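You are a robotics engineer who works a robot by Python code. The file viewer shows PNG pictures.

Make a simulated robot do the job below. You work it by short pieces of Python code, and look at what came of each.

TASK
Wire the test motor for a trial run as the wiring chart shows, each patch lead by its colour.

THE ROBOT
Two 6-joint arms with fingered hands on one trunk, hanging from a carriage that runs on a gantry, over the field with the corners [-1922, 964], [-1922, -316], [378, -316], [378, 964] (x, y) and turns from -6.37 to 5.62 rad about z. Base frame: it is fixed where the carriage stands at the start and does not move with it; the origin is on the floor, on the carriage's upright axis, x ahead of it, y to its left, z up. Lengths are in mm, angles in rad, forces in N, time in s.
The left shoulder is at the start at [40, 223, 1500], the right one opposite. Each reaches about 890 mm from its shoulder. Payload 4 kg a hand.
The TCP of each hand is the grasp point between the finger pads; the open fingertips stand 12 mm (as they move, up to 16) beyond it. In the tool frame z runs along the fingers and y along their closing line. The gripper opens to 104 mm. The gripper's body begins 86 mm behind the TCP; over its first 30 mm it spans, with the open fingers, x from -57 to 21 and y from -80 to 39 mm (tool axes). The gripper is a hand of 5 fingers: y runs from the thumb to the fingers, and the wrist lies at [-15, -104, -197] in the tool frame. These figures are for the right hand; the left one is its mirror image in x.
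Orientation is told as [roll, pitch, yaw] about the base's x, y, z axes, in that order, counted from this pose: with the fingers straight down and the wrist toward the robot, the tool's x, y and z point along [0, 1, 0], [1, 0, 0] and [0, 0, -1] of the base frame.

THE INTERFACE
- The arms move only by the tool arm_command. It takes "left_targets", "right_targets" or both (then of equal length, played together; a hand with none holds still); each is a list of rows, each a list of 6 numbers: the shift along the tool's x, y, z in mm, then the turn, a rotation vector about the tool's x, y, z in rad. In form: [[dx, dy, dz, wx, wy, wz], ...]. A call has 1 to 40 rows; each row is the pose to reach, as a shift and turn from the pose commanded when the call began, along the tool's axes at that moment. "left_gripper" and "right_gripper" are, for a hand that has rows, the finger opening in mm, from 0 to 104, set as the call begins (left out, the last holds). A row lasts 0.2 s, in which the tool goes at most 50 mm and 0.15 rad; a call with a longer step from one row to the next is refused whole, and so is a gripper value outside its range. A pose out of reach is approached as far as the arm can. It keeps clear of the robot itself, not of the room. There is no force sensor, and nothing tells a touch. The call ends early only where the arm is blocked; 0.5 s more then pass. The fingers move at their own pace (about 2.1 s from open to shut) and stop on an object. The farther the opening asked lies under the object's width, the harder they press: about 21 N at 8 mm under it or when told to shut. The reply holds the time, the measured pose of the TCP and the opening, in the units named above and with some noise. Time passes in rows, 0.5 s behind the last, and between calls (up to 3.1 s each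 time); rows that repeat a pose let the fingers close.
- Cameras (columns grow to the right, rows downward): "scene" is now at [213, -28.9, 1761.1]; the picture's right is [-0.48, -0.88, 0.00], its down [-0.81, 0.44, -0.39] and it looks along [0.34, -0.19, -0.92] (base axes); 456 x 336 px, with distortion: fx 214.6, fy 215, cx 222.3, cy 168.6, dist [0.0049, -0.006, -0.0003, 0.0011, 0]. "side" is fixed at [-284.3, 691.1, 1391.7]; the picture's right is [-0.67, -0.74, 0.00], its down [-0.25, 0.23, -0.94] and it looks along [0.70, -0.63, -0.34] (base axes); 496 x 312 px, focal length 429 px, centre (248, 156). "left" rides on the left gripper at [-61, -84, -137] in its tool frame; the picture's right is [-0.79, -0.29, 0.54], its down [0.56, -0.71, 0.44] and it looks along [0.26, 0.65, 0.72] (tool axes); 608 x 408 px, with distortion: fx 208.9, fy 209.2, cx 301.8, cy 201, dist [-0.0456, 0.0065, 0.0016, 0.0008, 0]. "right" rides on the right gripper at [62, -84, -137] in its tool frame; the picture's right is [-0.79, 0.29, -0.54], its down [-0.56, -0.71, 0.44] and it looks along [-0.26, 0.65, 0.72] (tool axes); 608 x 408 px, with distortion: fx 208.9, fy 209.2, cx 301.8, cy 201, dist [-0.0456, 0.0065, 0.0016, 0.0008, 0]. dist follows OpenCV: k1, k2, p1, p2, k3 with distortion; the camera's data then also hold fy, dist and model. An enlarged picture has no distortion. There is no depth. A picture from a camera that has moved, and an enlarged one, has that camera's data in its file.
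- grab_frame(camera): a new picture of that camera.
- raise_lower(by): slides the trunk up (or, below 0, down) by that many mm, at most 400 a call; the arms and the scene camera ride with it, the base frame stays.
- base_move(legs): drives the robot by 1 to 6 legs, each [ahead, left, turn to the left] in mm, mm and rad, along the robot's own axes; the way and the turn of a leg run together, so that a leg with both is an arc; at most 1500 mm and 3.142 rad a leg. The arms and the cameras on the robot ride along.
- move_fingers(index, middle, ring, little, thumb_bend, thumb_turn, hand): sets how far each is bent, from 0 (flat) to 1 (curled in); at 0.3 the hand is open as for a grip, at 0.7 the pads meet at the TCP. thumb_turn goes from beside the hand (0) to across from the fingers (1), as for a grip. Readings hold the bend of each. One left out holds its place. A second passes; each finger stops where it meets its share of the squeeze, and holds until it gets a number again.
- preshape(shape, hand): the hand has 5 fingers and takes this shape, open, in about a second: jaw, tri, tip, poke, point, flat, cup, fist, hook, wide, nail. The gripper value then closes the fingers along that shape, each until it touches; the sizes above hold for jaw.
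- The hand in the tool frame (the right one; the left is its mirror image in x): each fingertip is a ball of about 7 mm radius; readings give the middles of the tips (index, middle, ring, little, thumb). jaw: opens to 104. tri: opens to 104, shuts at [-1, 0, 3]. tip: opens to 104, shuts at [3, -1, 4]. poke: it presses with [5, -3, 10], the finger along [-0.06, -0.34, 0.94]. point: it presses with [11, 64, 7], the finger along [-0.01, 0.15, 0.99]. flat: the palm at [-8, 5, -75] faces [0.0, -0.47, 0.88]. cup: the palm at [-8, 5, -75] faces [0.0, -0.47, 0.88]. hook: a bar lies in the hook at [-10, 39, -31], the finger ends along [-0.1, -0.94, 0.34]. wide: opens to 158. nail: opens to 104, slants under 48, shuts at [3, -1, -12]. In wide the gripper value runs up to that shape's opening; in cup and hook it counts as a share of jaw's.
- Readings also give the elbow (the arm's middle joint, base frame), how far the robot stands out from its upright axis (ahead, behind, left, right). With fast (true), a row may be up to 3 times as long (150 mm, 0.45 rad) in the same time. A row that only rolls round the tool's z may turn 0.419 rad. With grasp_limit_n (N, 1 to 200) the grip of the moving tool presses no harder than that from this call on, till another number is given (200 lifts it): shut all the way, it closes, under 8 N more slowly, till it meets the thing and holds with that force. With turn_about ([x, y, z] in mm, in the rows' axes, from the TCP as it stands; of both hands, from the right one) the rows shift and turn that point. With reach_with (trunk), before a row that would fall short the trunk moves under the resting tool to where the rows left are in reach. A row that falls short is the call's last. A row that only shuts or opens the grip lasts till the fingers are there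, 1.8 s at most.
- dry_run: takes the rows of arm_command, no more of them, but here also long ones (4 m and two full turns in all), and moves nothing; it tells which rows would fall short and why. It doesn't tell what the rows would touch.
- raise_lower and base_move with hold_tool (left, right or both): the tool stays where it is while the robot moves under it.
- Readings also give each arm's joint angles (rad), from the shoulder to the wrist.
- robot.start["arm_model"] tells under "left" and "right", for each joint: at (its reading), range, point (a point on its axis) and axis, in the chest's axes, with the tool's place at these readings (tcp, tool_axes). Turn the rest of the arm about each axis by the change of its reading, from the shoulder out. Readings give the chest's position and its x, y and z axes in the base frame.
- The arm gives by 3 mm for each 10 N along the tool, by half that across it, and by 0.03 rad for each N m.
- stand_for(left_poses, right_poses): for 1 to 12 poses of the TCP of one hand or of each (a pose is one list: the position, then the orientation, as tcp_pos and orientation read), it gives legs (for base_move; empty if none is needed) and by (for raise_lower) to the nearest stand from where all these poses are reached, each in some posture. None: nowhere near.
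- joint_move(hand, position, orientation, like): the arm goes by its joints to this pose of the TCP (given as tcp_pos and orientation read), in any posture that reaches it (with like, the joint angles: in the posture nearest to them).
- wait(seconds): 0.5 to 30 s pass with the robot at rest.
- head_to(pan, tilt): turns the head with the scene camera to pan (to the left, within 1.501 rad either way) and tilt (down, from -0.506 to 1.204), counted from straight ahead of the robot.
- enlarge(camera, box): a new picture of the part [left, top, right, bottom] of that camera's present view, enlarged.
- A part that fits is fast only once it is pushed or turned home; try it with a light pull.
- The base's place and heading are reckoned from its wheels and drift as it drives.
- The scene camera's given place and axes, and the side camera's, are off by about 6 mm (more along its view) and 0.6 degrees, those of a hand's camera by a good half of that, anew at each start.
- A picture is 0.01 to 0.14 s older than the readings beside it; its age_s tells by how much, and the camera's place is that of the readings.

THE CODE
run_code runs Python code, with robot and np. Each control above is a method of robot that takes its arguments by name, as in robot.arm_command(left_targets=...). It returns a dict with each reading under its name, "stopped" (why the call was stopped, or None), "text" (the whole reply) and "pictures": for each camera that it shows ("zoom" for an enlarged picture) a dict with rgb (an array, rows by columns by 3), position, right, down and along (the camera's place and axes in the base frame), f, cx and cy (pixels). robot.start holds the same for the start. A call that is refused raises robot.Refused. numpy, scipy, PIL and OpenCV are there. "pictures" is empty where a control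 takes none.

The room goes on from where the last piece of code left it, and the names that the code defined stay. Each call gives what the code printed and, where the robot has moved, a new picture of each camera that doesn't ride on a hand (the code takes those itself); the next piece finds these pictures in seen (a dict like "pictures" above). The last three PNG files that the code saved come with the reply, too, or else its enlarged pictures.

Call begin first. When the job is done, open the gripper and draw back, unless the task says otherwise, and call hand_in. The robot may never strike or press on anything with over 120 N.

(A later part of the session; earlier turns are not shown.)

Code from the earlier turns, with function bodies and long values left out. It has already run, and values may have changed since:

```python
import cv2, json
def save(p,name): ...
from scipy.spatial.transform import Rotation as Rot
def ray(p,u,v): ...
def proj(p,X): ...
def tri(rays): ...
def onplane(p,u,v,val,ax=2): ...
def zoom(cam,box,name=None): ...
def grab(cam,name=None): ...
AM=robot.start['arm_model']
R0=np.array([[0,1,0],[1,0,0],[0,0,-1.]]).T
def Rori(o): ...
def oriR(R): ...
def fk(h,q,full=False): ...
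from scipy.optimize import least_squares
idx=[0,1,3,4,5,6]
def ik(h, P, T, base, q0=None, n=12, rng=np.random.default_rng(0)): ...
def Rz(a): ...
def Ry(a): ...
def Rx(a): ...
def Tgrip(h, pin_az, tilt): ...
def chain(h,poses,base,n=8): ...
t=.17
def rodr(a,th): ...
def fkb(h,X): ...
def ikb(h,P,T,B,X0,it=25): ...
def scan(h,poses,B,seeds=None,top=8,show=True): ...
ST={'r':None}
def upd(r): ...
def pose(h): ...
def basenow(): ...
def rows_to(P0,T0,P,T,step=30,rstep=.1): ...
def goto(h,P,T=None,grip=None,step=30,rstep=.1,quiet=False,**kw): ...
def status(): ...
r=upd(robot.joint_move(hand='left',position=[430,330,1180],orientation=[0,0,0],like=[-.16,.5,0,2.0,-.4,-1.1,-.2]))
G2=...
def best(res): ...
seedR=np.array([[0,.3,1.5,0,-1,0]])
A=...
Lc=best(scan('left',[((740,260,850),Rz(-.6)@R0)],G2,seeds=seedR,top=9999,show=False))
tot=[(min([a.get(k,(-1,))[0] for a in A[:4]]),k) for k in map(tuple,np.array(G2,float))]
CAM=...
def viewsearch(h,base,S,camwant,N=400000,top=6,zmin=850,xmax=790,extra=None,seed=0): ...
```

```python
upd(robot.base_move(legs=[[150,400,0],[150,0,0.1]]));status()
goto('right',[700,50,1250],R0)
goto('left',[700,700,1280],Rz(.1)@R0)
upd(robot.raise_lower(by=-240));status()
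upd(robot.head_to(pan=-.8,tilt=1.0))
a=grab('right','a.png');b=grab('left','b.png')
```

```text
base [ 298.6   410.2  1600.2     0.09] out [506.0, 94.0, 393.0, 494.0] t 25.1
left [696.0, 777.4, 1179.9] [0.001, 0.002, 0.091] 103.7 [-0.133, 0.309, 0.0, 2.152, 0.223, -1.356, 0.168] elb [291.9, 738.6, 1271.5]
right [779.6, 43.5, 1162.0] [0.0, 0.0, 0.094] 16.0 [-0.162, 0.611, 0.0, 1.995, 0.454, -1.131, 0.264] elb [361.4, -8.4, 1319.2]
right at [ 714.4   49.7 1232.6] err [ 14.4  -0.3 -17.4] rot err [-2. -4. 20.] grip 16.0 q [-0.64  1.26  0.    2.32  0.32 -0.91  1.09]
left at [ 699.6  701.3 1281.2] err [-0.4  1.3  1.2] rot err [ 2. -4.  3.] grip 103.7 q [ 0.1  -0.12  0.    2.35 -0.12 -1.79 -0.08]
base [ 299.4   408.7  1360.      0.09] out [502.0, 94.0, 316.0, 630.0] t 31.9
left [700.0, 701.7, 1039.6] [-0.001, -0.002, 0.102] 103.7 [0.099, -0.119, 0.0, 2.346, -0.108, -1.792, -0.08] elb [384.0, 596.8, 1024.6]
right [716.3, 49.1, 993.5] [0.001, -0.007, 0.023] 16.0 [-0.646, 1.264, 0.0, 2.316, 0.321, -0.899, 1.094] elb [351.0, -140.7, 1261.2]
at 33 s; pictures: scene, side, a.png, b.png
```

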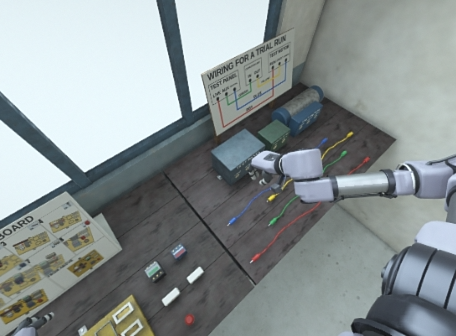

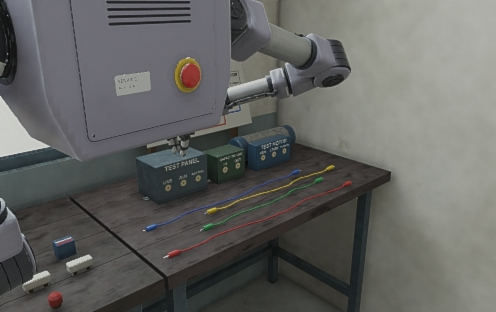

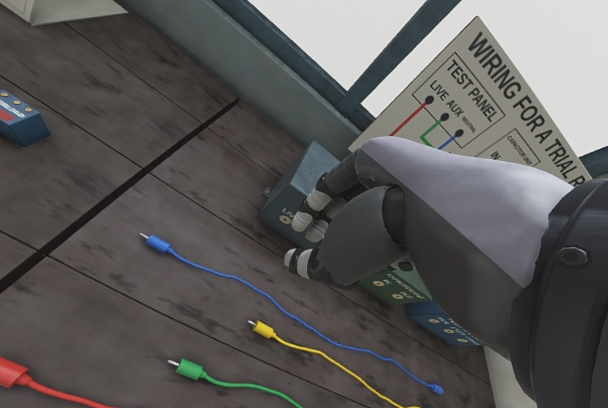

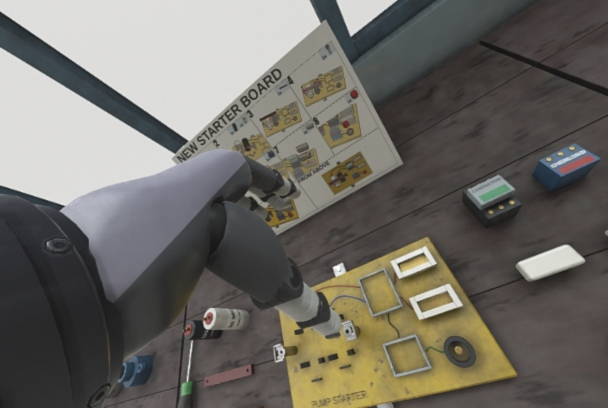

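```python
goto('right',[700,0,930],Rz(-.6)@R0)
goto('right',[700,-60,900],Tgrip('right',0,.17))
for i in range(3):
    r=upd(robot.wait(seconds=.5));p=grab('right','a.png')
    print(r['right_tcp_pos'],r['right_orientation'],p['position'],np.round(p['along'],4).tolist(),np.round(p['right'],4).tolist())
SOCK={'LIVE':[843,27,830],'AUX':[843,-32,830],'NEU':[843,-92,830],'IN':[847,-213,828],'OUT':[847,-273,828],'RUN':[849,-407,826],'START':[849,-467,826],'COM':[849,-527,826]}
SOCK={k:np.array(v,float) for k,v in SOCK.items()}
for k,v in SOCK.items(): print(k,proj(p,v))
def zoomat(cam,X,p=None,half=51,name=None):
    if p is None:p=grab(cam)
    u,v=proj(p,X);H,W=p['rgb'].shape[:2];hh=half*H/W
    u=np.clip(u,half,W-half);v=np.clip(v,hh,H-hh)
    return zoom(cam,[round(u-half),round(v-hh),round(u+half),round(v+hh)],name)
z=zoomat('right',SOCK['NEU'],p,name='b.png');print({k:v for k,v in z.items() if k!='rgb'},proj(z,SOCK['NEU']))
```

```text
right at [698.5   0.5 929.5] err [-1.5  0.5 -0.5] rot err [-3.  2. -2.] grip 16.0 q [-0.4   0.62  0.    2.16  0.01 -1.33  1.06]
right at [700.  -60.1 900.8] err [ 0.  -0.1  0.8] rot err [-0. -3. -1.] grip 16.0 q [-0.21  0.47  0.    1.9  -0.2  -1.65  1.82]
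[699.6, -60.0, 900.6] [0.171, -0.002, -1.57] [ 738.4   25.4 1046.6] [-0.132, -0.648, -0.7502] [-0.8692, -0.2882, 0.4018]
[699.5, -60.0, 900.5] [0.171, -0.002, -1.57] [ 738.4   25.5 1046.5] [-0.1319, -0.6479, -0.7502] [-0.869, -0.2885, 0.4019]
[699.5, -60.0, 900.5] [0.171, -0.002, -1.57] [ 738.4   25.5 1046.5] [-0.1319, -0.6479, -0.7502] [-0.869, -0.2885, 0.4019]
LIVE [ 64.42 288.05]
AUX [126.46 226.55]
NEU [170.59 183.72]
IN [224.98 129.64]
OUT [244.12 112.3 ]
RUN [273.28  85.64]
START [283.25  76.9 ]
COM [291.67  69.56]
{'position': array([ 738.4,   25.5, 1046.5]), 'right': array([-0.87, -0.29,  0.4 ]), 'down': array([-0.48,  0.7 , -0.52]), 'along': array([-0.13, -0.65, -0.75]), 'f': 1168.7, 'cx': 1058.0, 'cy': 308.1, 'age_s': 0.093} [309.15 208.88]
at 39 s; pictures: scene, side, a.png, b.png
```

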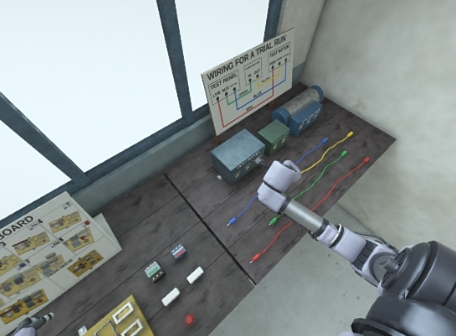

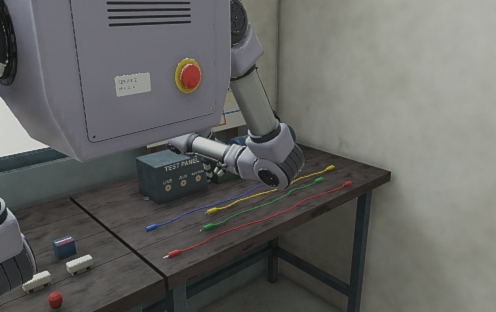

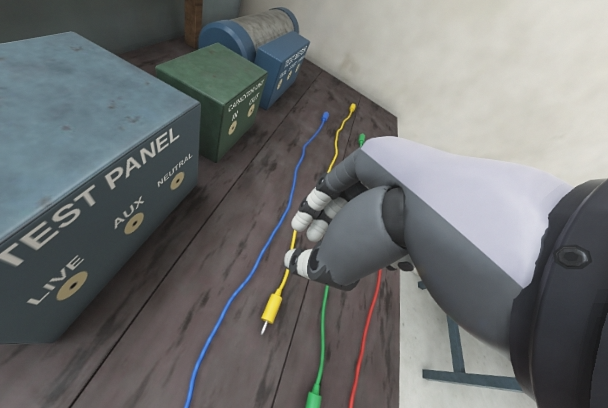

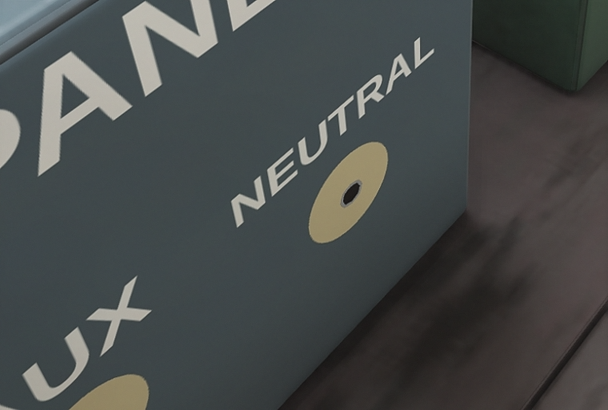

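```python
from scipy import ndimage as ndi
def ring(z,X,tol=28,dbg=False):
    im=np.asarray(z['rgb']).astype(float);im=cv2.GaussianBlur(im,(0,0),.8)
    s=(im[...,0]+im[...,1])/2-im[...,2]; s=s/(im.sum(2)/3+30)
    br=im[...,0]
    m=(s>.16)&(im[...,0]>im[...,1]*1.0)&(im[...,0]<im[...,1]*1.3)&(br>70)&(s<.6)
    m=ndi.binary_fill_holes(ndi.binary_opening(m,iterations=1));lab,n=ndi.label(m);bestc=None
    for i in range(1,n+1):
        mm=(lab==i)
        if mm.sum()<60: continue
        ys,xs=np.nonzero(mm)
        if xs.min()==0 or ys.min()==0 or xs.max()==m.shape[1]-1 or ys.max()==m.shape[0]-1: continue
        # soft edge from brightness
        inner=np.median(br[mm]);out=ndi.binary_dilation(mm,iterations=5)&~ndi.binary_dilation(mm,iterations=2);ob=np.median(br[out])
        w=np.clip((br-ob)/(inner-ob+1e-6),0,1)*ndi.binary_dilation(mm,iterations=2);w[ndi.binary_erosion(mm,iterations=2)]=1
        ys,xs=np.nonzero(w>0);ww=w[ys,xs]
        d=np.array(z['along'])+np.outer((xs-z['cx'])/z['f'],z['right'])+np.outer((ys-z['cy'])/z['f'],z['down'])
        k=(X[0]-z['position'][0])/d[:,0];Q=z['position']+d*k[:,None];ww=ww*np.abs(k)**3
        C=(Q*ww[:,None]).sum(0)/ww.sum();cov=np.cov(Q[:,1:].T,aweights=ww);ev=4*np.sqrt(np.linalg.eigvalsh(cov))
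        dist=np.linalg.norm(C-X)
        if dbg: print(C,ev,dist)
        if ev[0]>.78*ev[1] and 17<ev[1]<34 and dist<tol and (bestc is None or dist<bestc[0]): bestc=(dist,proj(z,C),C,ev)
    return bestc
OBS=[]
def hidden(h,uv):
    u,v=uv
    if h=='left':u=604-u
    return (u>280 and v>130+max(0,(350-u))*.8 and v<290+max(0,u-330)*.5)
def collect(h,names,tag='A',tol=28):
    upd(robot.wait(seconds=.5));p=grab(h);got=[]
    for k in names:
        if (SOCK[k]-p['position'])@p['along']<50: continue
        uv=proj(p,SOCK[k])
        if not(25<uv[0]<583 and 25<uv[1]<383) or hidden(h,uv):continue
        z=zoomat(h,SOCK[k],p);c=ring(z,SOCK[k],tol)
        if c: 
            OBS.append(dict(h=h,k=k,tag=tag,z={a:b for a,b in z.items() if a!='rgb'},uv=c[1]));got.append((k,c[2].round(1).tolist(),c[3].round(1).tolist()))
    print(got);return p
for k in SOCK: SOCK[k]+=np.array([-3,-5,0])
p=collect('right',SOCK)
for P,T in [((720,-120,860),Tgrip('right',0,.45)),((700,-150,860),Tgrip('right',.5,.3)),((680,-130,880),Tgrip('right',1.1,.0)),((660,-200,900),Tgrip('right',1.2,.0))]:
    goto('right',P,T);p=collect('right',SOCK)
save(p,'a.png')
```

```text
[('LIVE', [840.0, 23.4, 829.8], [22.6, 22.8]), ('AUX', [840.0, -37.8, 830.0], [22.5, 22.8]), ('NEU', [840.0, -99.1, 830.4], [22.6, 22.8]), ('IN', [844.0, -231.8, 822.2], [23.6, 24.1]), ('OUT', [844.0, -295.5, 822.4], [23.8, 24.3]), ('COM', [846.0, -508.3, 819.1], [24.2, 25.0])]
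right at [ 720.9 -119.3  859.7] err [ 0.9  0.7 -0.3] rot err [ 9.  3. -0.] grip 16.0 q [-0.35  0.6   0.    1.71 -0.2  -1.17  2.15]
[('AUX', [840.0, -37.6, 828.1], [22.6, 22.8]), ('NEU', [840.0, -99.4, 828.3], [22.8, 22.9]), ('IN', [844.0, -229.0, 822.9], [23.7, 23.9]), ('OUT', [844.0, -292.9, 823.2], [23.8, 24.1]), ('RUN', [846.0, -438.0, 820.8], [23.9, 24.5])]
right at [ 699.4 -149.9  858.9] err [-0.6  0.1 -1.1] rot err [-1. -0.  3.] grip 16.0 q [-0.58  0.91  0.    1.71  0.03 -0.78  1.9 ]
[('AUX', [840.0, -36.9, 831.1], [22.3, 22.5]), ('NEU', [840.0, -98.0, 831.3], [22.5, 22.5]), ('IN', [844.0, -224.0, 827.7], [23.2, 23.3]), ('OUT', [844.0, -286.6, 828.0], [23.3, 23.4]), ('RUN', [846.0, -427.3, 826.4], [23.5, 23.5]), ('START', [846.0, -490.6, 826.8], [23.4, 23.5]), ('COM', [846.0, -554.4, 827.1], [23.4, 23.5])]
right at [ 680.8 -129.6  880. ] err [0.8 0.4 0. ] rot err [-2.  3. -4.] grip 16.0 q [-0.81  1.19  0.    1.82  0.09 -0.63  1.54]
[('LIVE', [840.0, 24.3, 833.9], [22.1, 22.2]), ('AUX', [840.0, -35.7, 834.2], [22.0, 22.1]), ('NEU', [840.0, -96.0, 834.4], [22.2, 22.2])]
right at [ 678.5 -139.   882.6] err [ 18.5  61.  -17.4] rot err [ -1.   2. -89.] grip 16.0 q [-1.    1.41  0.    1.76 -0.12 -0.5   1.97]
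[('LIVE', [840.0, 23.2, 833.8], [22.1, 22.2]), ('AUX', [840.0, -36.8, 834.1], [22.1, 22.1]), ('NEU', [840.0, -97.1, 834.4], [22.1, 22.2]), ('IN', [844.0, -220.5, 831.5], [22.7, 22.8])]
at 47 s; pictures: scene, side, a.png
```

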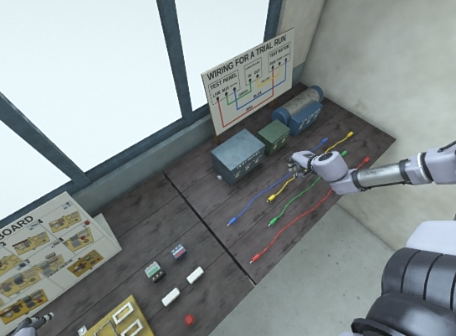

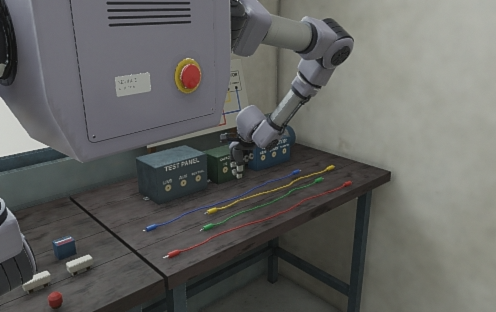

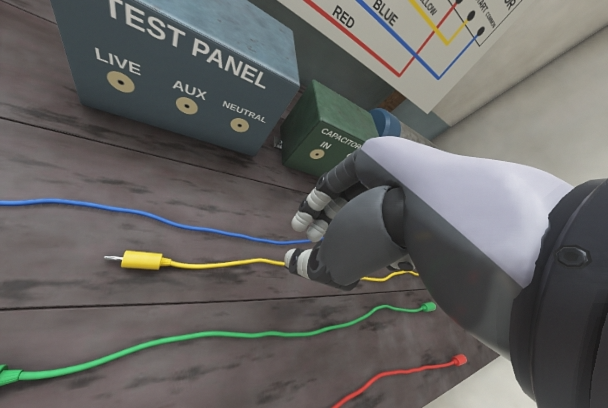

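```python
OBS=[o for i,o in enumerate(OBS) if not(i==5 and o['k']=='COM')]
CAL={'left':np.zeros(6),'right':np.zeros(6)}
def corr(z,c):
    A=np.array([z['right'],z['down'],z['along']]).T
    U,_,Vt=np.linalg.svd(A);A=U@Vt
    A2=A@Rot.from_rotvec(c[3:]).as_matrix();q=dict(z);q['position']=np.array(z['position'])+A@c[:3]
    q['right'],q['down'],q['along']=A2.T;return q
def bundle(obs,hands=('right',),show=True):
    keys=sorted({(o['tag'],o['k']) for o in obs})
    def unpack(x):
        cal=dict(CAL)
        for i,h in enumerate(hands):cal[h]=x[6*i:6*i+6]*[1,1,1,.001,.001,.001]
        return cal,{k:x[6*len(hands)+3*i:6*len(hands)+3*i+3] for i,k in enumerate(keys)}
    def res(x):
        cal,pt=unpack(x);r=[]
        for o in obs:
            z=corr(o['z'],cal[o['h']]);X=pt[(o['tag'],o['k'])];D=np.linalg.norm(X-z['position'])
            oo,d=ray(z,*o['uv']);r+=list(np.cross(X-oo,d)/(0.15+D*.0005))
        for i in range(len(hands)): r+=list(x[6*i:6*i+6]/[4,4,4,7,7,7])
        for k in keys: r+=list((pt[k]-SOCK[k[1]])/50)
        return np.array(r)
    x0=np.r_[np.zeros(6*len(hands)),np.concatenate([SOCK[k[1]] for k in keys])]
    s=least_squares(res,x0,loss='soft_l1');cal,pt=unpack(s.x);sd=np.sqrt(np.diag(np.linalg.inv(s.jac.T@s.jac)))
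    if show:
        print('cal',s.x[:6*len(hands)],'sd',sd[:6*len(hands)]);print('res',np.linalg.norm(s.fun[:3*len(obs)].reshape(-1,3),axis=1))
        for i,k in enumerate(keys):print(k,pt[k],sd[6*len(hands)+3*i:6*len(hands)+3*i+3])
    return cal,pt
cal,pt=bundle(OBS)
for k in pt: SOCK[k[1]]=pt[k].copy()
for P,T in [((720,-60,850),Tgrip('right',1.2,.0)),((740,-40,870),Ry(-.4)@Tgrip('right',1.3,0)),((750,-60,850),Tgrip('right',.5,.5)),((770,-120,850),Tgrip('right',0,.17)),((740,-220,850),Tgrip('right',.2,.3))]:
    goto('right',P,T);p=collect('right',SOCK)
cal,pt=bundle(OBS)
```

```text
cal [-1.82  0.83  1.78 -8.54 -3.89  5.14] sd [0.96 1.3  1.58 3.86 3.23 4.65]
res [0.26 0.53 0.54 0.12 0.22 1.52 1.12 0.35 0.32 0.23 1.61 1.04 0.29 0.12 0.23 0.   0.   1.37 1.53 1.76 2.26 2.28 1.72 0.6 ]
('A', 'AUX') [840.12 -35.85 829.74] [0.69 0.82 1.57]
('A', 'COM') [ 838.65 -534.77  826.61] [15.59 44.55 17.14]
('A', 'IN') [ 839.15 -217.7   829.17] [0.98 0.77 1.45]
('A', 'LIVE') [840.93  24.59 829.46] [0.97 1.03 1.65]
('A', 'NEU') [839.79 -96.48 829.56] [0.65 0.63 1.47]
('A', 'OUT') [ 838.9  -278.24  828.83] [1.29 1.4  1.5 ]
('A', 'RUN') [ 839.88 -413.85  826.26] [2.14 3.95 2.26]
('A', 'START') [ 839.47 -474.75  826.35] [17.34 43.1  19.03]
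right at [721.1 -58.4 850.3] err [1.1 1.6 0.3] rot err [ 1.  2. -5.] grip 16.0 q [-0.4   0.71  0.    1.81  0.18 -0.87  0.85]
[('LIVE', [840.9, 22.6, 832.9], [22.3, 22.4]), ('AUX', [840.1, -37.8, 833.9], [22.2, 22.2])]
right at [739.5 -39.2 870.9] err [-0.5  0.8  0.9] rot err [ 1. -1.  3.] grip 16.0 q [-0.53  0.68  0.    1.67 -0.58 -0.32  1.52]
[('LIVE', [840.9, 24.2, 833.1], [22.4, 22.5]), ('AUX', [840.1, -36.2, 833.7], [22.2, 22.3])]
right at [750.1 -61.6 849.2] err [ 0.1 -1.6 -0.8] rot err [ 4. -3.  2.] grip 16.0 q [-0.39  0.6   0.    1.7  -0.14 -0.74  1.81]
[('LIVE', [840.9, 21.5, 831.6], [22.4, 22.5]), ('AUX', [840.1, -39.1, 832.6], [22.2, 22.4]), ('NEU', [839.8, -99.9, 833.0], [22.3, 22.5]), ('RUN', [839.9, -417.9, 832.9], [22.6, 23.1]), ('START', [839.5, -478.9, 833.3], [22.7, 23.2]), ('COM', [838.6, -537.8, 834.4], [22.3, 23.0])]
right at [ 769.3 -119.3  848.6] err [-0.7  0.7 -1.4] rot err [ 2. -2. -4.] grip 16.0 q [ 0.02  0.48  0.    1.46 -0.18 -1.4   1.76]
[('AUX', [840.1, -37.8, 814.9], [24.5, 25.0]), ('NEU', [839.8, -104.4, 816.8], [24.5, 24.9]), ('IN', [839.2, -233.5, 821.3], [25.0, 25.6]), ('OUT', [838.9, -296.4, 823.1], [24.6, 25.5])]
right at [ 741.  -219.7  851. ] err [1.  0.3 1. ] rot err [-4.  1. -3.] grip 16.0 q [-0.25  0.8   0.    1.43  0.09 -0.93  1.83]
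[('NEU', [839.8, -96.2, 829.8], [22.7, 22.7]), ('IN', [839.2, -219.2, 831.3], [22.7, 22.9]), ('OUT', [838.9, -280.5, 831.8], [22.8, 23.1]), ('RUN', [839.9, -417.3, 830.4], [23.0, 23.2]), ('START', [839.5, -478.7, 831.2], [22.9, 23.3]), ('COM', [838.6, -538.2, 832.7], [22.7, 23.2])]
cal [-2.97  1.62  1.71 -3.14  2.22  4.54] sd [0.48 0.7  0.57 2.2  1.66 1.54]
res [1.16 3.07 2.28 1.75 1.38 1.52 1.41 1.62 1.6  1.76 1.   1.72 1.33 1.14 0.53 0.27 0.25 2.84 3.2  2.57 1.06 1.16 1.28 1.1  3.21 2.65 4.17 4.84 4.48
 4.75 3.12 1.45 0.82 0.73 2.07 2.67 1.42 1.62 2.27 2.22 1.79 0.85 0.76 0.48]
('A', 'AUX') [838.47 -36.44 831.47] [0.63 0.35 0.71]
('A', 'COM') [ 836.12 -529.22  832.12] [1.22 4.32 1.97]
('A', 'IN') [ 837.35 -215.91  832.29] [0.43 0.5  0.71]
('A', 'LIVE') [840.    23.64 830.44] [0.67 0.45 0.71]
('A', 'NEU') [838.23 -96.28 831.85] [0.45 0.35 0.71]
('A', 'OUT') [ 837.15 -275.94  832.21] [0.53 0.9  0.84]
('A', 'RUN') [ 837.21 -408.68  831.31] [1.06 2.8  1.72]
('A', 'START') [ 836.45 -468.31  832.1 ] [1.17 3.54 1.86]
at 57 s; pictures: scene, side, 128_zoom.png, 129_zoom.png, 130_zoom.png
```

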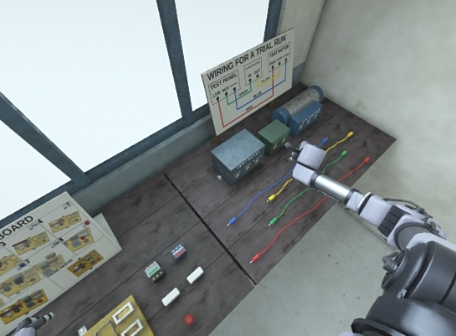

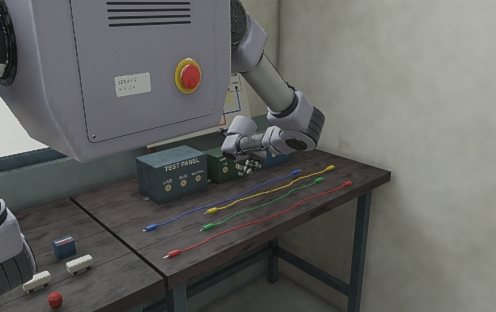

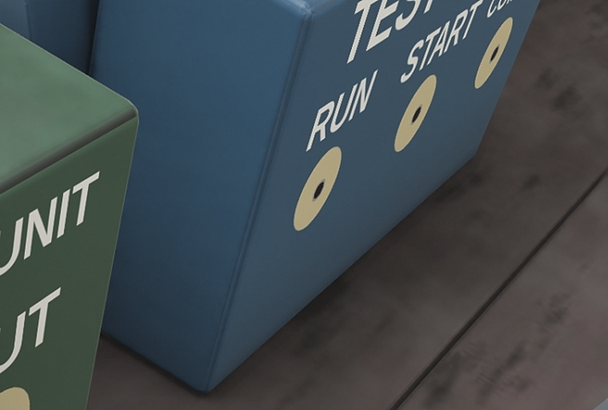

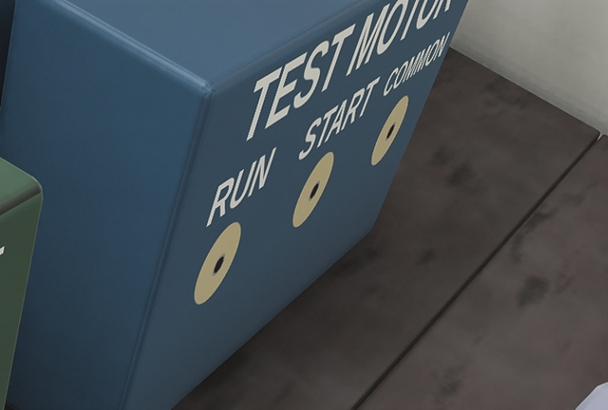

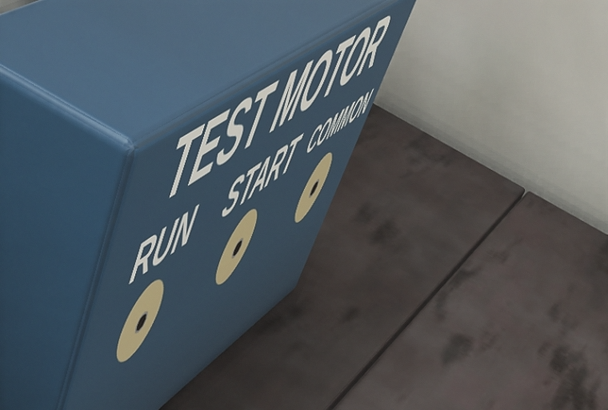

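```python
CAL['right']=cal['right']
for k in pt: SOCK[k[1]]=pt[k].copy()
def Z(cam,X,half=51,name=None):
    p=grab(cam)
    if cam in CAL: p=corr(p,CAL[cam])
    z=zoomat(cam,X,p,half)
    if cam in CAL: z=corr(z,CAL[cam])
    if name: save(z,name)
    return z
goto('right',[700,-50,900],Tgrip('right',.6,.1))
goto('right',[690,130,880],Tgrip('right',np.pi/2,0),grip=40)
upd(robot.wait(seconds=.5))
v1=Z('right',[708,160,785],51,'a.png')
goto('right',[740,100,850],Tgrip('right',np.pi/2+.3,0))
upd(robot.wait(seconds=.5))
v2=Z('right',[708,160,785],51,'b.png')
p=grab('right','c.png')
```

```text
right at [699.4 -48.9 900.6] err [-0.6  1.1  0.6] rot err [2. 3. 3.] grip 16.0 q [-0.42  0.67  0.    2.02 -0.02 -1.31  1.47]
right at [689.9 128.7 879.7] err [-0.1 -1.3 -0.3] rot err [1. 0. 2.] grip 38.4 q [-0.37  0.18  0.    2.16  0.04 -1.15  0.21]
right at [740.   99.5 850.1] err [ 0.  -0.5  0.1] rot err [-2.  0.  2.] grip 38.6 q [-0.24  0.4   0.    1.95  0.43 -1.03 -0.07]
at 64 s; pictures: scene, side, a.png, b.png, c.png
```

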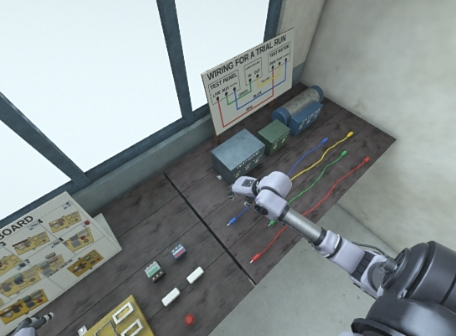

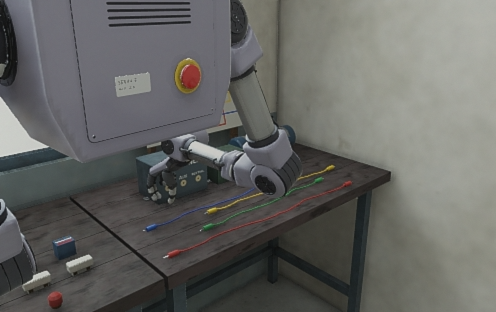

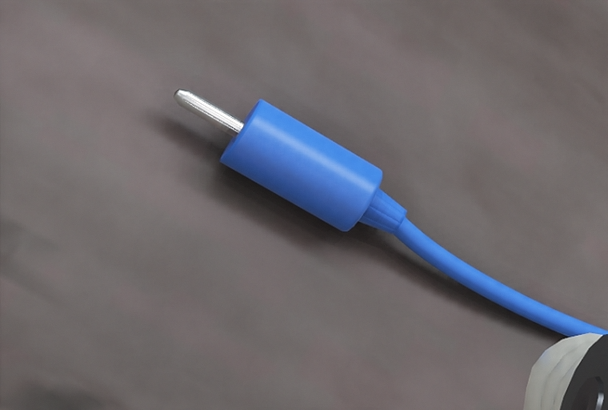

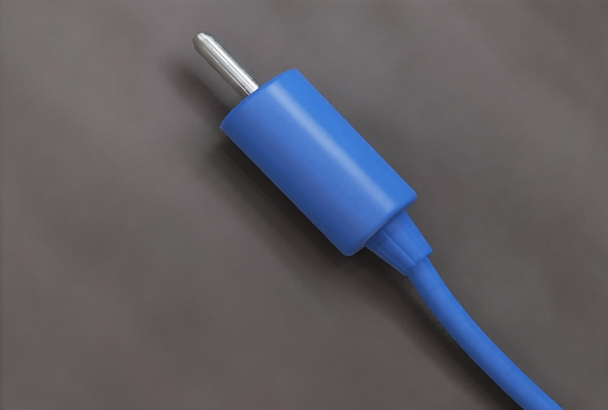

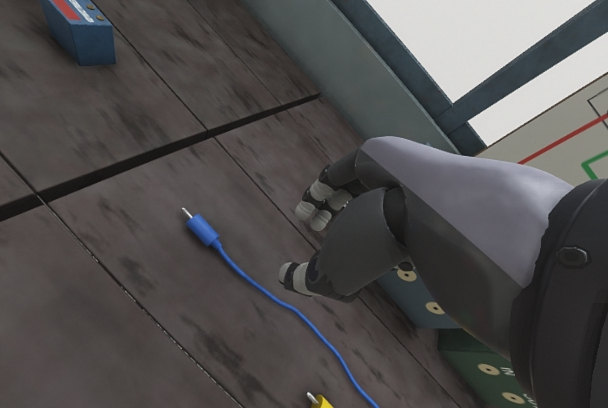

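```python
tip,e=tri([ray(v1,177,94),ray(v2,197,36)]);print(tip,e)
fr,e=tri([ray(v1,240,130),ray(v2,258,97)]);print(fr,e)
re,e=tri([ray(v1,363,200),ray(v2,381,226)]);print(re,e)
bt,e=tri([ray(v1,399,220),ray(v2,418,263)]);print(bt,e)
print(np.linalg.norm(tip-fr),np.linalg.norm(fr-re),np.linalg.norm(re-bt))
D=np.linalg.norm(fr-v2['position']);o,d1=ray(v2,220,127);o,d2=ray(v2,297,68);print('dia',np.linalg.norm(d1-d2)*D)
o,d1=ray(v2,224,82);o,d2=ray(v2,238,69);print('pin',np.linalg.norm(d1-d2)*D)
```

```text
[713.11 191.62 785.83] [0.3, 0.3]
[713.19 178.12 786.21] [0.2, 0.2]
[713.81 150.21 785.18] [0.5, 0.5]
[713.94 141.83 785.35] [0.5, 0.5]
13.508850018142034 27.937128389942163 8.382058741394994
dia 13.998804429201995
pin 2.764722032030497
at 64 s; pictures: none, as the robot has not moved
```

```python
def fine(h,P,T,tol=.5,n=3,**kw):
    for i in range(n):
        P1,T1=pose(h)
        if np.linalg.norm(P1-P)<tol and Rot.from_matrix(T1@T.T).magnitude()<.005: break
        goto(h,P,T,quiet=True,step=10,**kw)
    P1,T1=pose(h);print('fine',P1,'err',P1-P,'rot',np.round(1000*Rot.from_matrix(T1@T.T).as_rotvec()))
TILT=.12
az=np.pi/2+.016
Tg=Tgrip('right',az,TILT);Pg=np.array([713.5,162.2,791.3])
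goto('right',Pg+[0,0,40],Tg,grip=30)
goto('right',Pg+[0,0,8],Tg,step=10);fine('right',Pg+[0,0,8],Tg)
v1=Z('right',Pg+[0,5,0],60,'a.png');print(ST['r']['right_fingertips'])
print(onplane(v1,0,0,785.5),proj(v1,tip),proj(v1,fr))
s=zoom('side',[115,195,195,245],'b.png')
```

```text
right at [712.6 163.5 832.8] err [-0.9  1.3  1.5] rot err [ 5. -2.  0.] grip 27.3 q [-0.3   0.12  0.    1.98  0.14 -1.02  0.16]
right at [713.9 160.6 799. ] err [ 0.4 -1.6 -0.3] rot err [-1.  6.  5.] grip 28.3 q [-0.28  0.11  0.    1.86  0.14 -0.93  0.13]
fine [714.3 161.8 800.7] err [ 0.8 -0.4  1.4] rot [-1.  5.  3.]
[[8.0, 21.5, 4.1], [-9.3, 22.4, 4.5], [-26.2, -7.1, -54.0], [-41.9, -10.2, -62.4], [-0.1, -23.5, 3.0]]
[721.5  226.97 785.5 ] [166.63 144.97] [238.35 183.51]
at 68 s; pictures: scene, side, a.png, b.png
```

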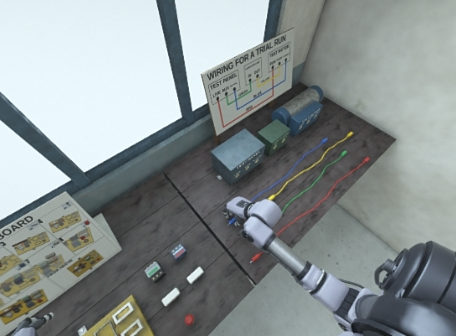

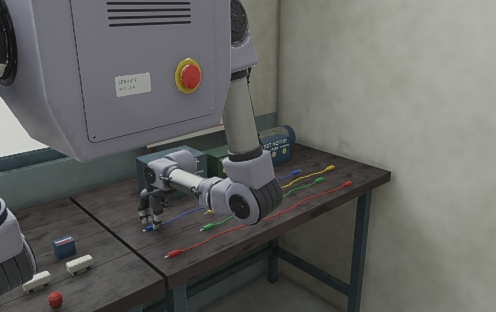

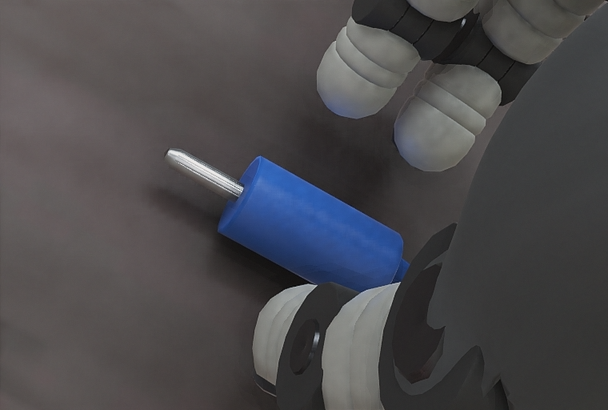

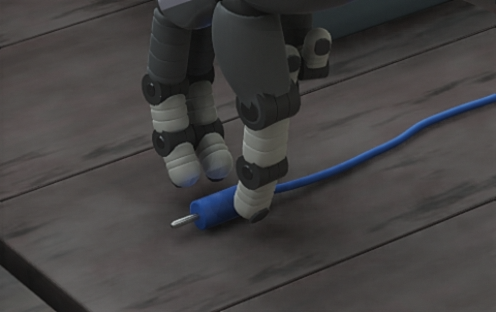

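```python
P,T=pose('right')
for f in ST['r']['right_fingertips'][:2]: print(proj(v1,P+T@np.array(f)))
def fine(h,P,T,tol=.6,n=3,g=.6,**kw):
    for i in range(n):
        P1,T1=pose(h)
        if np.linalg.norm(P1-P)<tol and Rot.from_matrix(T1@T.T).magnitude()<.008: break
        goto(h,P1+g*(P-P1),Rot.from_rotvec(g*Rot.from_matrix(T@T1.T).as_rotvec()).as_matrix()@T1,quiet=True,step=10,**kw)
    P1,T1=pose(h);print('fine',P1,'err',P1-P,'rot',np.round(1000*Rot.from_matrix(T1@T.T).as_rotvec()))
def shift(h,d,step=8,grip=None,hold=0,**kw):
    P0,T0=pose(h);d=T0.T@np.array(d,float);n=int(max(1,np.ceil(np.linalg.norm(d)/step)))
    rows=[list(map(float,np.r_[d*(i+1)/n,0,0,0])) for i in range(n)];rows+=[rows[-1]]*hold
    a={h+'_targets':rows}
    if grip is not None:a[h+'_gripper']=grip
    r=upd(robot.arm_command(**a,**kw));P1,T1=pose(h)
    print(h,'at',P1,'moved',P1-P0,'rot',np.round(1000*Rot.from_matrix(T1@T0.T).as_rotvec()),'grip',r[h+'_grip_width']);return r
goto('right',Pg,Tg,step=4)
v1=Z('right',Pg+[0,5,0],60,'a.png')
```

```text
[347.65  75.44]
[424.73 124.5 ]
right at [714.9 162.3 791.8] err [1.4 0.1 0.5] rot err [-10.  -9.   4.] grip 28.6 q [-0.29  0.1   0.    1.84  0.13 -0.9   0.12]
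at 69 s; pictures: scene, side, a.png
```

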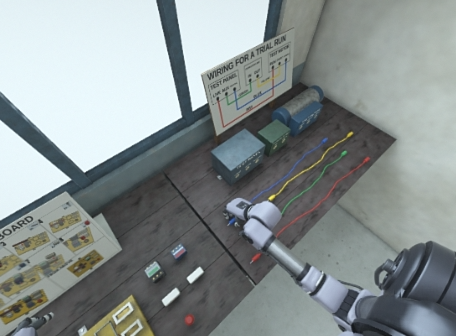

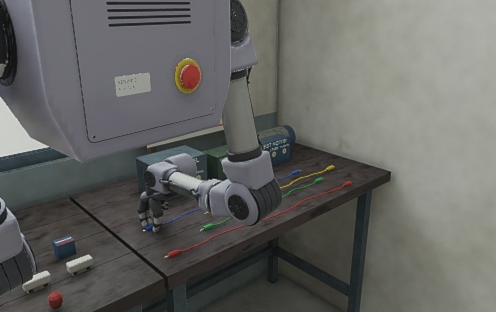

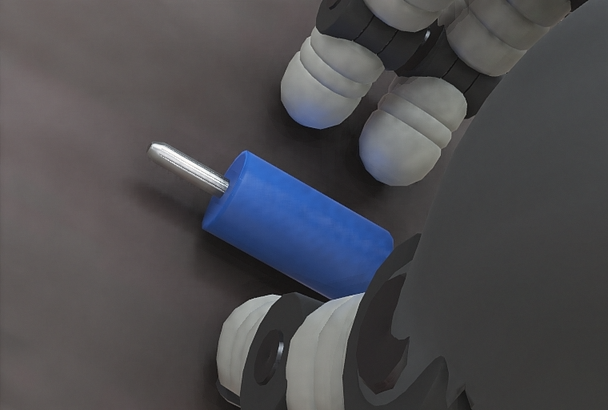

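```python
shift('right',[0,0,0],grip=4,hold=6)
print(ST['r']['right_fingertips'])
P,T=pose('right');v1=Z('right',P+T@[8,0,3],60,'a.png')
shift('right',[0,0,25],step=6)
print(ST['r']['right_fingertips'])
P,T=pose('right');v2=Z('right',P+T@[8,0,3],60,'b.png')
s=zoom('side',[115,190,195,240],'c.png')
```

```text
right at [712.5 160.7 792.3] moved [-2.4 -1.6  0.5] rot [ 3.  6. -2.] grip 9.6
[[5.6, 11.0, 3.9], [-11.3, 12.4, 2.6], [-25.8, -7.3, -63.2], [-41.9, -8.9, -67.8], [-0.4, -11.0, 2.8]]
right at [712.7 160.7 815.3] moved [ 0.2  0.  23. ] rot [-0.  2. -0.] grip 8.2
[[5.6, 11.0, 3.9], [-11.3, 12.4, 2.6], [-26.6, -4.9, -65.2], [-43.9, -6.9, -70.9], [0.3, -11.8, 2.5]]
at 72 s; pictures: scene, side, a.png, b.png, c.png
```

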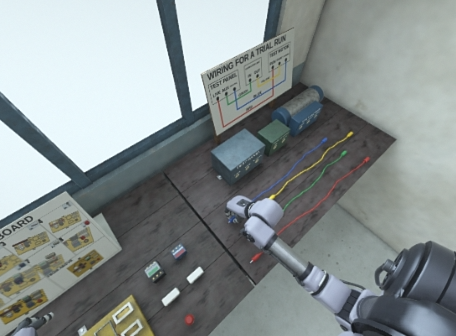

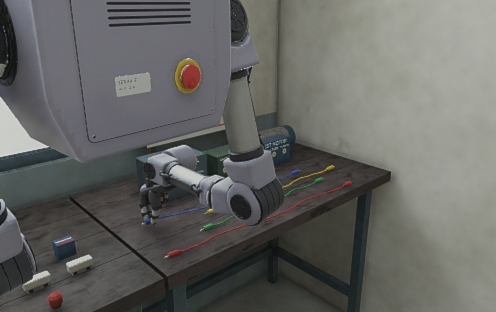

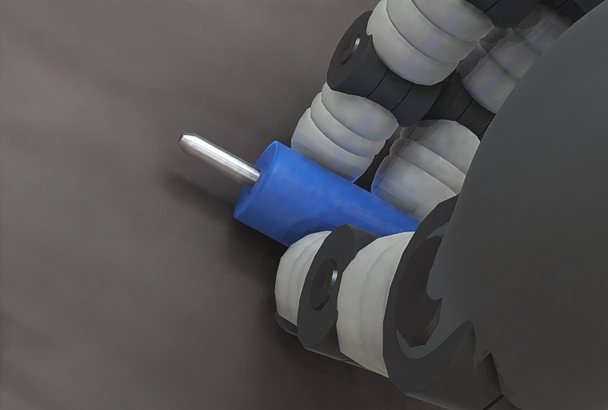

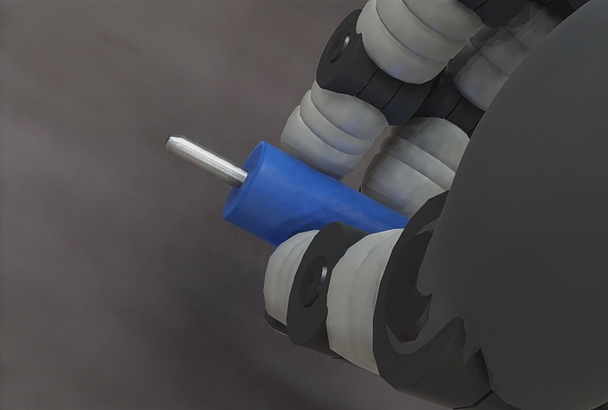

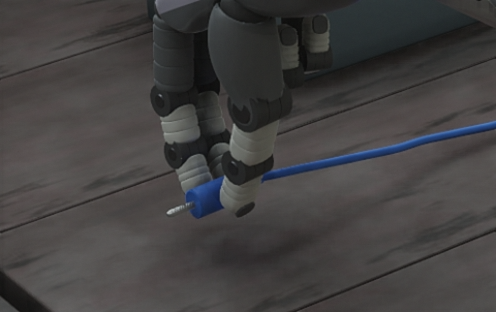

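```python
goto('right',[715,140,870],Tg,step=15)
goto('right',[750,60,865],Tgrip('right',0,TILT),step=15,rstep=.08)
P,T=pose('right');v2=Z('right',P+T@[8,0,3],60,'b.png')
o=viewsearch('left',basenow(),(838,-60,831),np.array([700,330,900]),N=600000,zmin=860,top=10)
```

```text
right at [714.1 140.9 870.6] err [-0.9  0.9  0.6] rot err [2. 2. 4.] grip 7.7 q [-0.31  0.24  0.    2.09  0.21 -1.11  0.24]
right at [751.3  61.  865.5] err [1.3 1.  0.5] rot err [-1. -8. -1.] grip 7.8 q [ 0.03  0.03  0.    1.65 -0.63 -1.61  1.66]
cam [717. 439. 876.] tcp [781. 287. 925.] ori [ 0.98 -0.88 -2.29] uv 396 254 q [ 0.48 -0.27  0.42 -1.58  1.49  0.33] elb [ 506.  558. 1080.]
cam [686. 412. 976.] tcp [757. 300. 867.] ori [-0.93 -0.22 -0.42] uv 381 181 q [ 0.19 -0.28  0.94 -2.02  1.    2.26] elb [ 417.  547. 1041.]
cam [690. 429. 968.] tcp [603. 323. 864.] ori [-1.55  1.11 -0.54] uv 491 71 q [-0.   -0.23  1.26 -2.44  1.61 -2.53] elb [ 355.  559. 1025.]
cam [723. 452. 903.] tcp [663. 292. 928.] ori [ 2.35  0.87 -2.26] uv 430 165 q [ 0.01 -0.27  1.1  -1.98  1.56 -1.54] elb [ 358.  544. 1029.]
cam [ 686.  412. 1009.] tcp [755. 357. 862.] ori [-0.71  0.04 -0.18] uv 476 140 q [ 0.05 -0.27  1.38 -2.57  1.02  2.87] elb [ 373.  548. 1030.]
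cam [768. 451. 881.] tcp [755. 309. 977.] ori [ 1.68 -0.29 -2.81] uv 495 248 q [ 0.49 -0.24  0.49 -1.66  1.81 -0.36] elb [ 508.  569. 1079.]
cam [722. 472. 895.] tcp [694. 310. 946.] ori [ 1.5   0.01 -2.78] uv 440 279 q [ 0.19 -0.25  1.05 -1.96  1.79 -0.3 ] elb [ 418.  557. 1039.]
cam [690. 468. 946.] tcp [595. 325. 957.] ori [ 2.55  0.99 -2.31] uv 501 114 q [-0.09 -0.23  1.34 -2.05  1.81 -1.62] elb [ 326.  556. 1024.]
cam [652. 429. 997.] tcp [768. 354. 896.] ori [-0.38 -0.43 -0.62] uv 410 142 q [ 0.04 -0.28  1.38 -2.28  0.99  2.07] elb [ 370.  544. 1031.]
cam [757. 470. 957.] tcp [ 739.  308. 1011.] ori [ 1.46 -0.11 -2.75] uv 454 252 q [ 0.31 -0.28  1.08 -1.9   1.79 -0.02] elb [ 455.  552. 1054.]
at 78 s; pictures: scene, side, b.png
```

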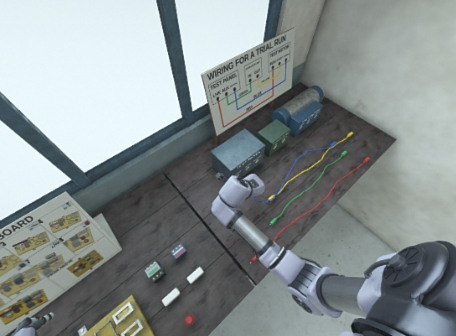

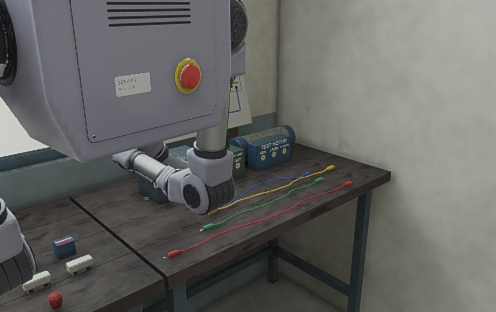

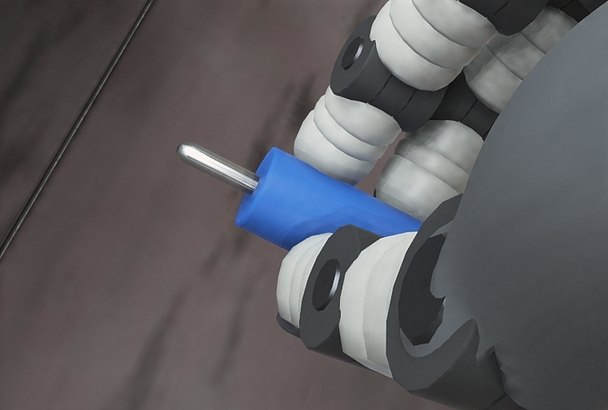

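```python
Ti=Tgrip('right',0,TILT)
goto('right',[750,-96,850],Ti,step=15)
upd(robot.preshape(shape='fist',hand='left'))
s=ik('left',[700,380,1120],Rori([1.48,-.05,-2.76]),basenow(),q0=[.3,-.2,0,1.3,-1.9,1.7,0],n=1);print([(a[0],a[1]) for a in s])
for P in ([700,330,1000],[700,340,960],[680,330,960]):
    s=ik('left',P,Rori([1.48,-.05,-2.76]),basenow(),q0=[.3,-.2,0,1.3,-1.9,1.7,0],n=1);print([(a[0],a[1],a[2][3:].round()) for a in s])
```

```text
right at [749.  -97.6 849.5] err [-1.  -1.6 -0.5] rot err [10. -0. -7.] grip 7.9 q [-0.02  0.45  0.    1.53 -0.2  -1.48  1.74]
[(array([ 0.25, -0.2 ,  0.  ,  1.57, -1.72,  1.93,  0.34]), 0.07505958260052492)]
[(array([ 0.18, -0.25,  0.  ,  1.24, -1.9 ,  1.84, -0.06]), 0.15565750958973806, array([[ 415.,  559., 1037.],
       [ 509.,  553.,  995.],
       [ 726.,  551., 1028.],
       [ 711.,  498., 1025.]]))]
[(array([ 0.2 , -0.2 ,  0.  ,  1.11, -1.89,  1.82, -0.19]), 0.18831261746751182, array([[ 419.,  574., 1036.],
       [ 507.,  567.,  981.],
       [ 726.,  561.,  987.],
       [ 711.,  508.,  985.]]))]
[(array([ 0.13, -0.23,  0.  ,  1.18, -1.92,  1.82, -0.17]), 0.17315529101913288, array([[ 398.,  563., 1032.],
       [ 487.,  556.,  979.],
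       [ 706.,  551.,  987.],
       [ 691.,  498.,  985.]]))]
at 82 s; pictures: scene, side
```

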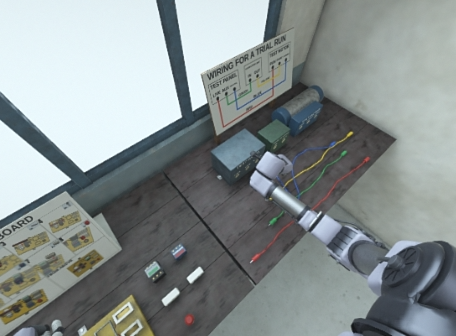

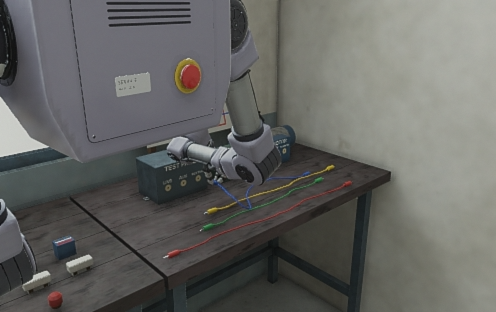

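```python
def jpath(h,q1,base=None,q0=None):
    base=basenow() if base is None else base
    q0=np.array(ST['r'][h+'_joint angles']) if q0 is None else np.array(q0)
    X=np.array([(q0+(np.array(q1)-q0)*a)[idx] for a in np.linspace(0,1,11)]);p,T,pts,_=fkb(h,X);Rb=Rz(base[3])
    p=p@Rb.T+base[:3];pts=pts@Rb.T+base[:3]
    print('tcp',p.round().tolist());print('min z arm',pts[:,:,2].min().round(),'max x',pts[:,:,0].max().round(),'y range',pts[:,:,1].min().round(),pts[:,:,1].max().round())
TL=Rori([1.48,-.05,-2.76])
s=ik('left',[660,400,1090],TL,basenow(),q0=[.3,-.2,0,1.3,-1.9,1.7,0],n=1);print(s[0][:2]);jpath('left',s[0][0])
```

```text
(array([ 0.11, -0.14,  0.  ,  1.65, -1.68,  1.95,  0.29]), 0.061172476025295186)
tcp [[699.0, 700.0, 1039.0], [755.0, 741.0, 1071.0], [796.0, 773.0, 1121.0], [821.0, 782.0, 1181.0], [836.0, 760.0, 1240.0], [840.0, 706.0, 1283.0], [834.0, 629.0, 1298.0], [815.0, 544.0, 1280.0], [780.0, 468.0, 1231.0], [727.0, 416.0, 1162.0], [660.0, 400.0, 1090.0]]
min z arm 1015.0 max x 689.0 y range 563.0 719.0
at 82 s; pictures: none, as the robot has not moved
```

```python
r=upd(robot.joint_move(hand='left',position=[660,400,1090],orientation=[1.48,-.05,-2.76],like=list(map(float,s[0][0]))));status()
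goto('left',[690,335,965],TL,step=20)
upd(robot.wait(seconds=.5))
p=grab('left','a.png')
P,T=pose('right');l1=Z('left',P+T@[20,0,3],51,'b.png')
v2=Z('right',P+T@[8,0,3],60,'c.png')
```

```text
Traceback (most recent call last):
  File "code24", line 2, in <module>
    r=upd(robot.joint_move(hand='left',position=[660,400,1090],orientation=[1.48,-.05,-2.76],like=list(map(float,s[0][0]))));status()
          ~~~~~~~~~~~~~~~~^^^^^^^^^^^^^^^^^^^^^^^^^^^^^^^^^^^^^^^^^^^^^^^^^^^^^^^^^^^^^^^^^^^^^^^^^^^^^^^^^^^^^^^^^^^^^^^^^
Refused: it found no way there; nothing moved
at 82 s; pictures: scene, side
```

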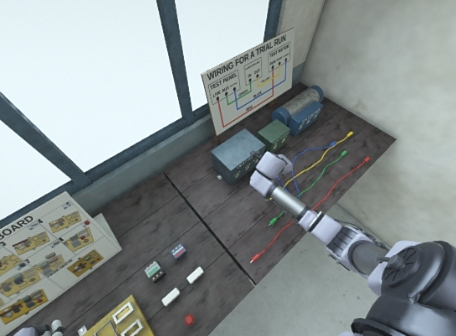

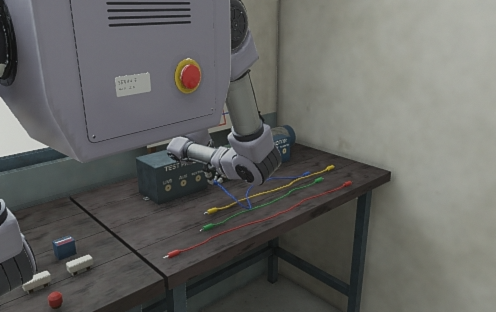

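```python
def fkw(h,q,base=None):
    base=basenow() if base is None else base
    p,T=fk(h,q);Rb=Rz(base[3]);U,_,Vt=np.linalg.svd(Rb@T);return Rb@p+base[:3],U@Vt
def jm(h,q):
    P,T=fkw(h,q)
    r=upd(robot.joint_move(hand=h,position=list(map(float,P)),orientation=list(map(float,oriR(T))),like=list(map(float,q))));print(r[h+'_tcp_pos'],r[h+'_joint angles']);return r
q0=np.array(ST['r']['left_joint angles']);q1=s[0][0].copy();q1[5]=1.85
for a in (.35,.7,1): jm('left',q0+(q1-q0)*a)
goto('left',[690,335,965],TL,step=20)
upd(robot.wait(seconds=.5))
p=grab('left','a.png')
P,T=pose('right');l1=Z('left',P+T@[20,0,3],51,'b.png')
v2=Z('right',P+T@[8,0,3],60,'c.png')
```

```text
[829.0, 778.7, 1205.8] [0.108, -0.136, 0.0, 2.108, -0.644, -0.527, 0.024]
[825.3, 554.6, 1277.2] [0.108, -0.141, 0.0, 1.861, -1.211, 0.759, 0.175]
[681.4, 398.5, 1093.8] [0.112, -0.145, 0.0, 1.655, -1.686, 1.848, 0.284]
left at [ 685.9  361.7 1018.3] err [-4.1 26.7 53.3] rot err [-5. -2. 37.] grip 0.0 q [ 0.12 -0.2   0.    1.4  -1.82  1.86  0.03]
at 90 s; pictures: scene, side, a.png, b.png, c.png
```

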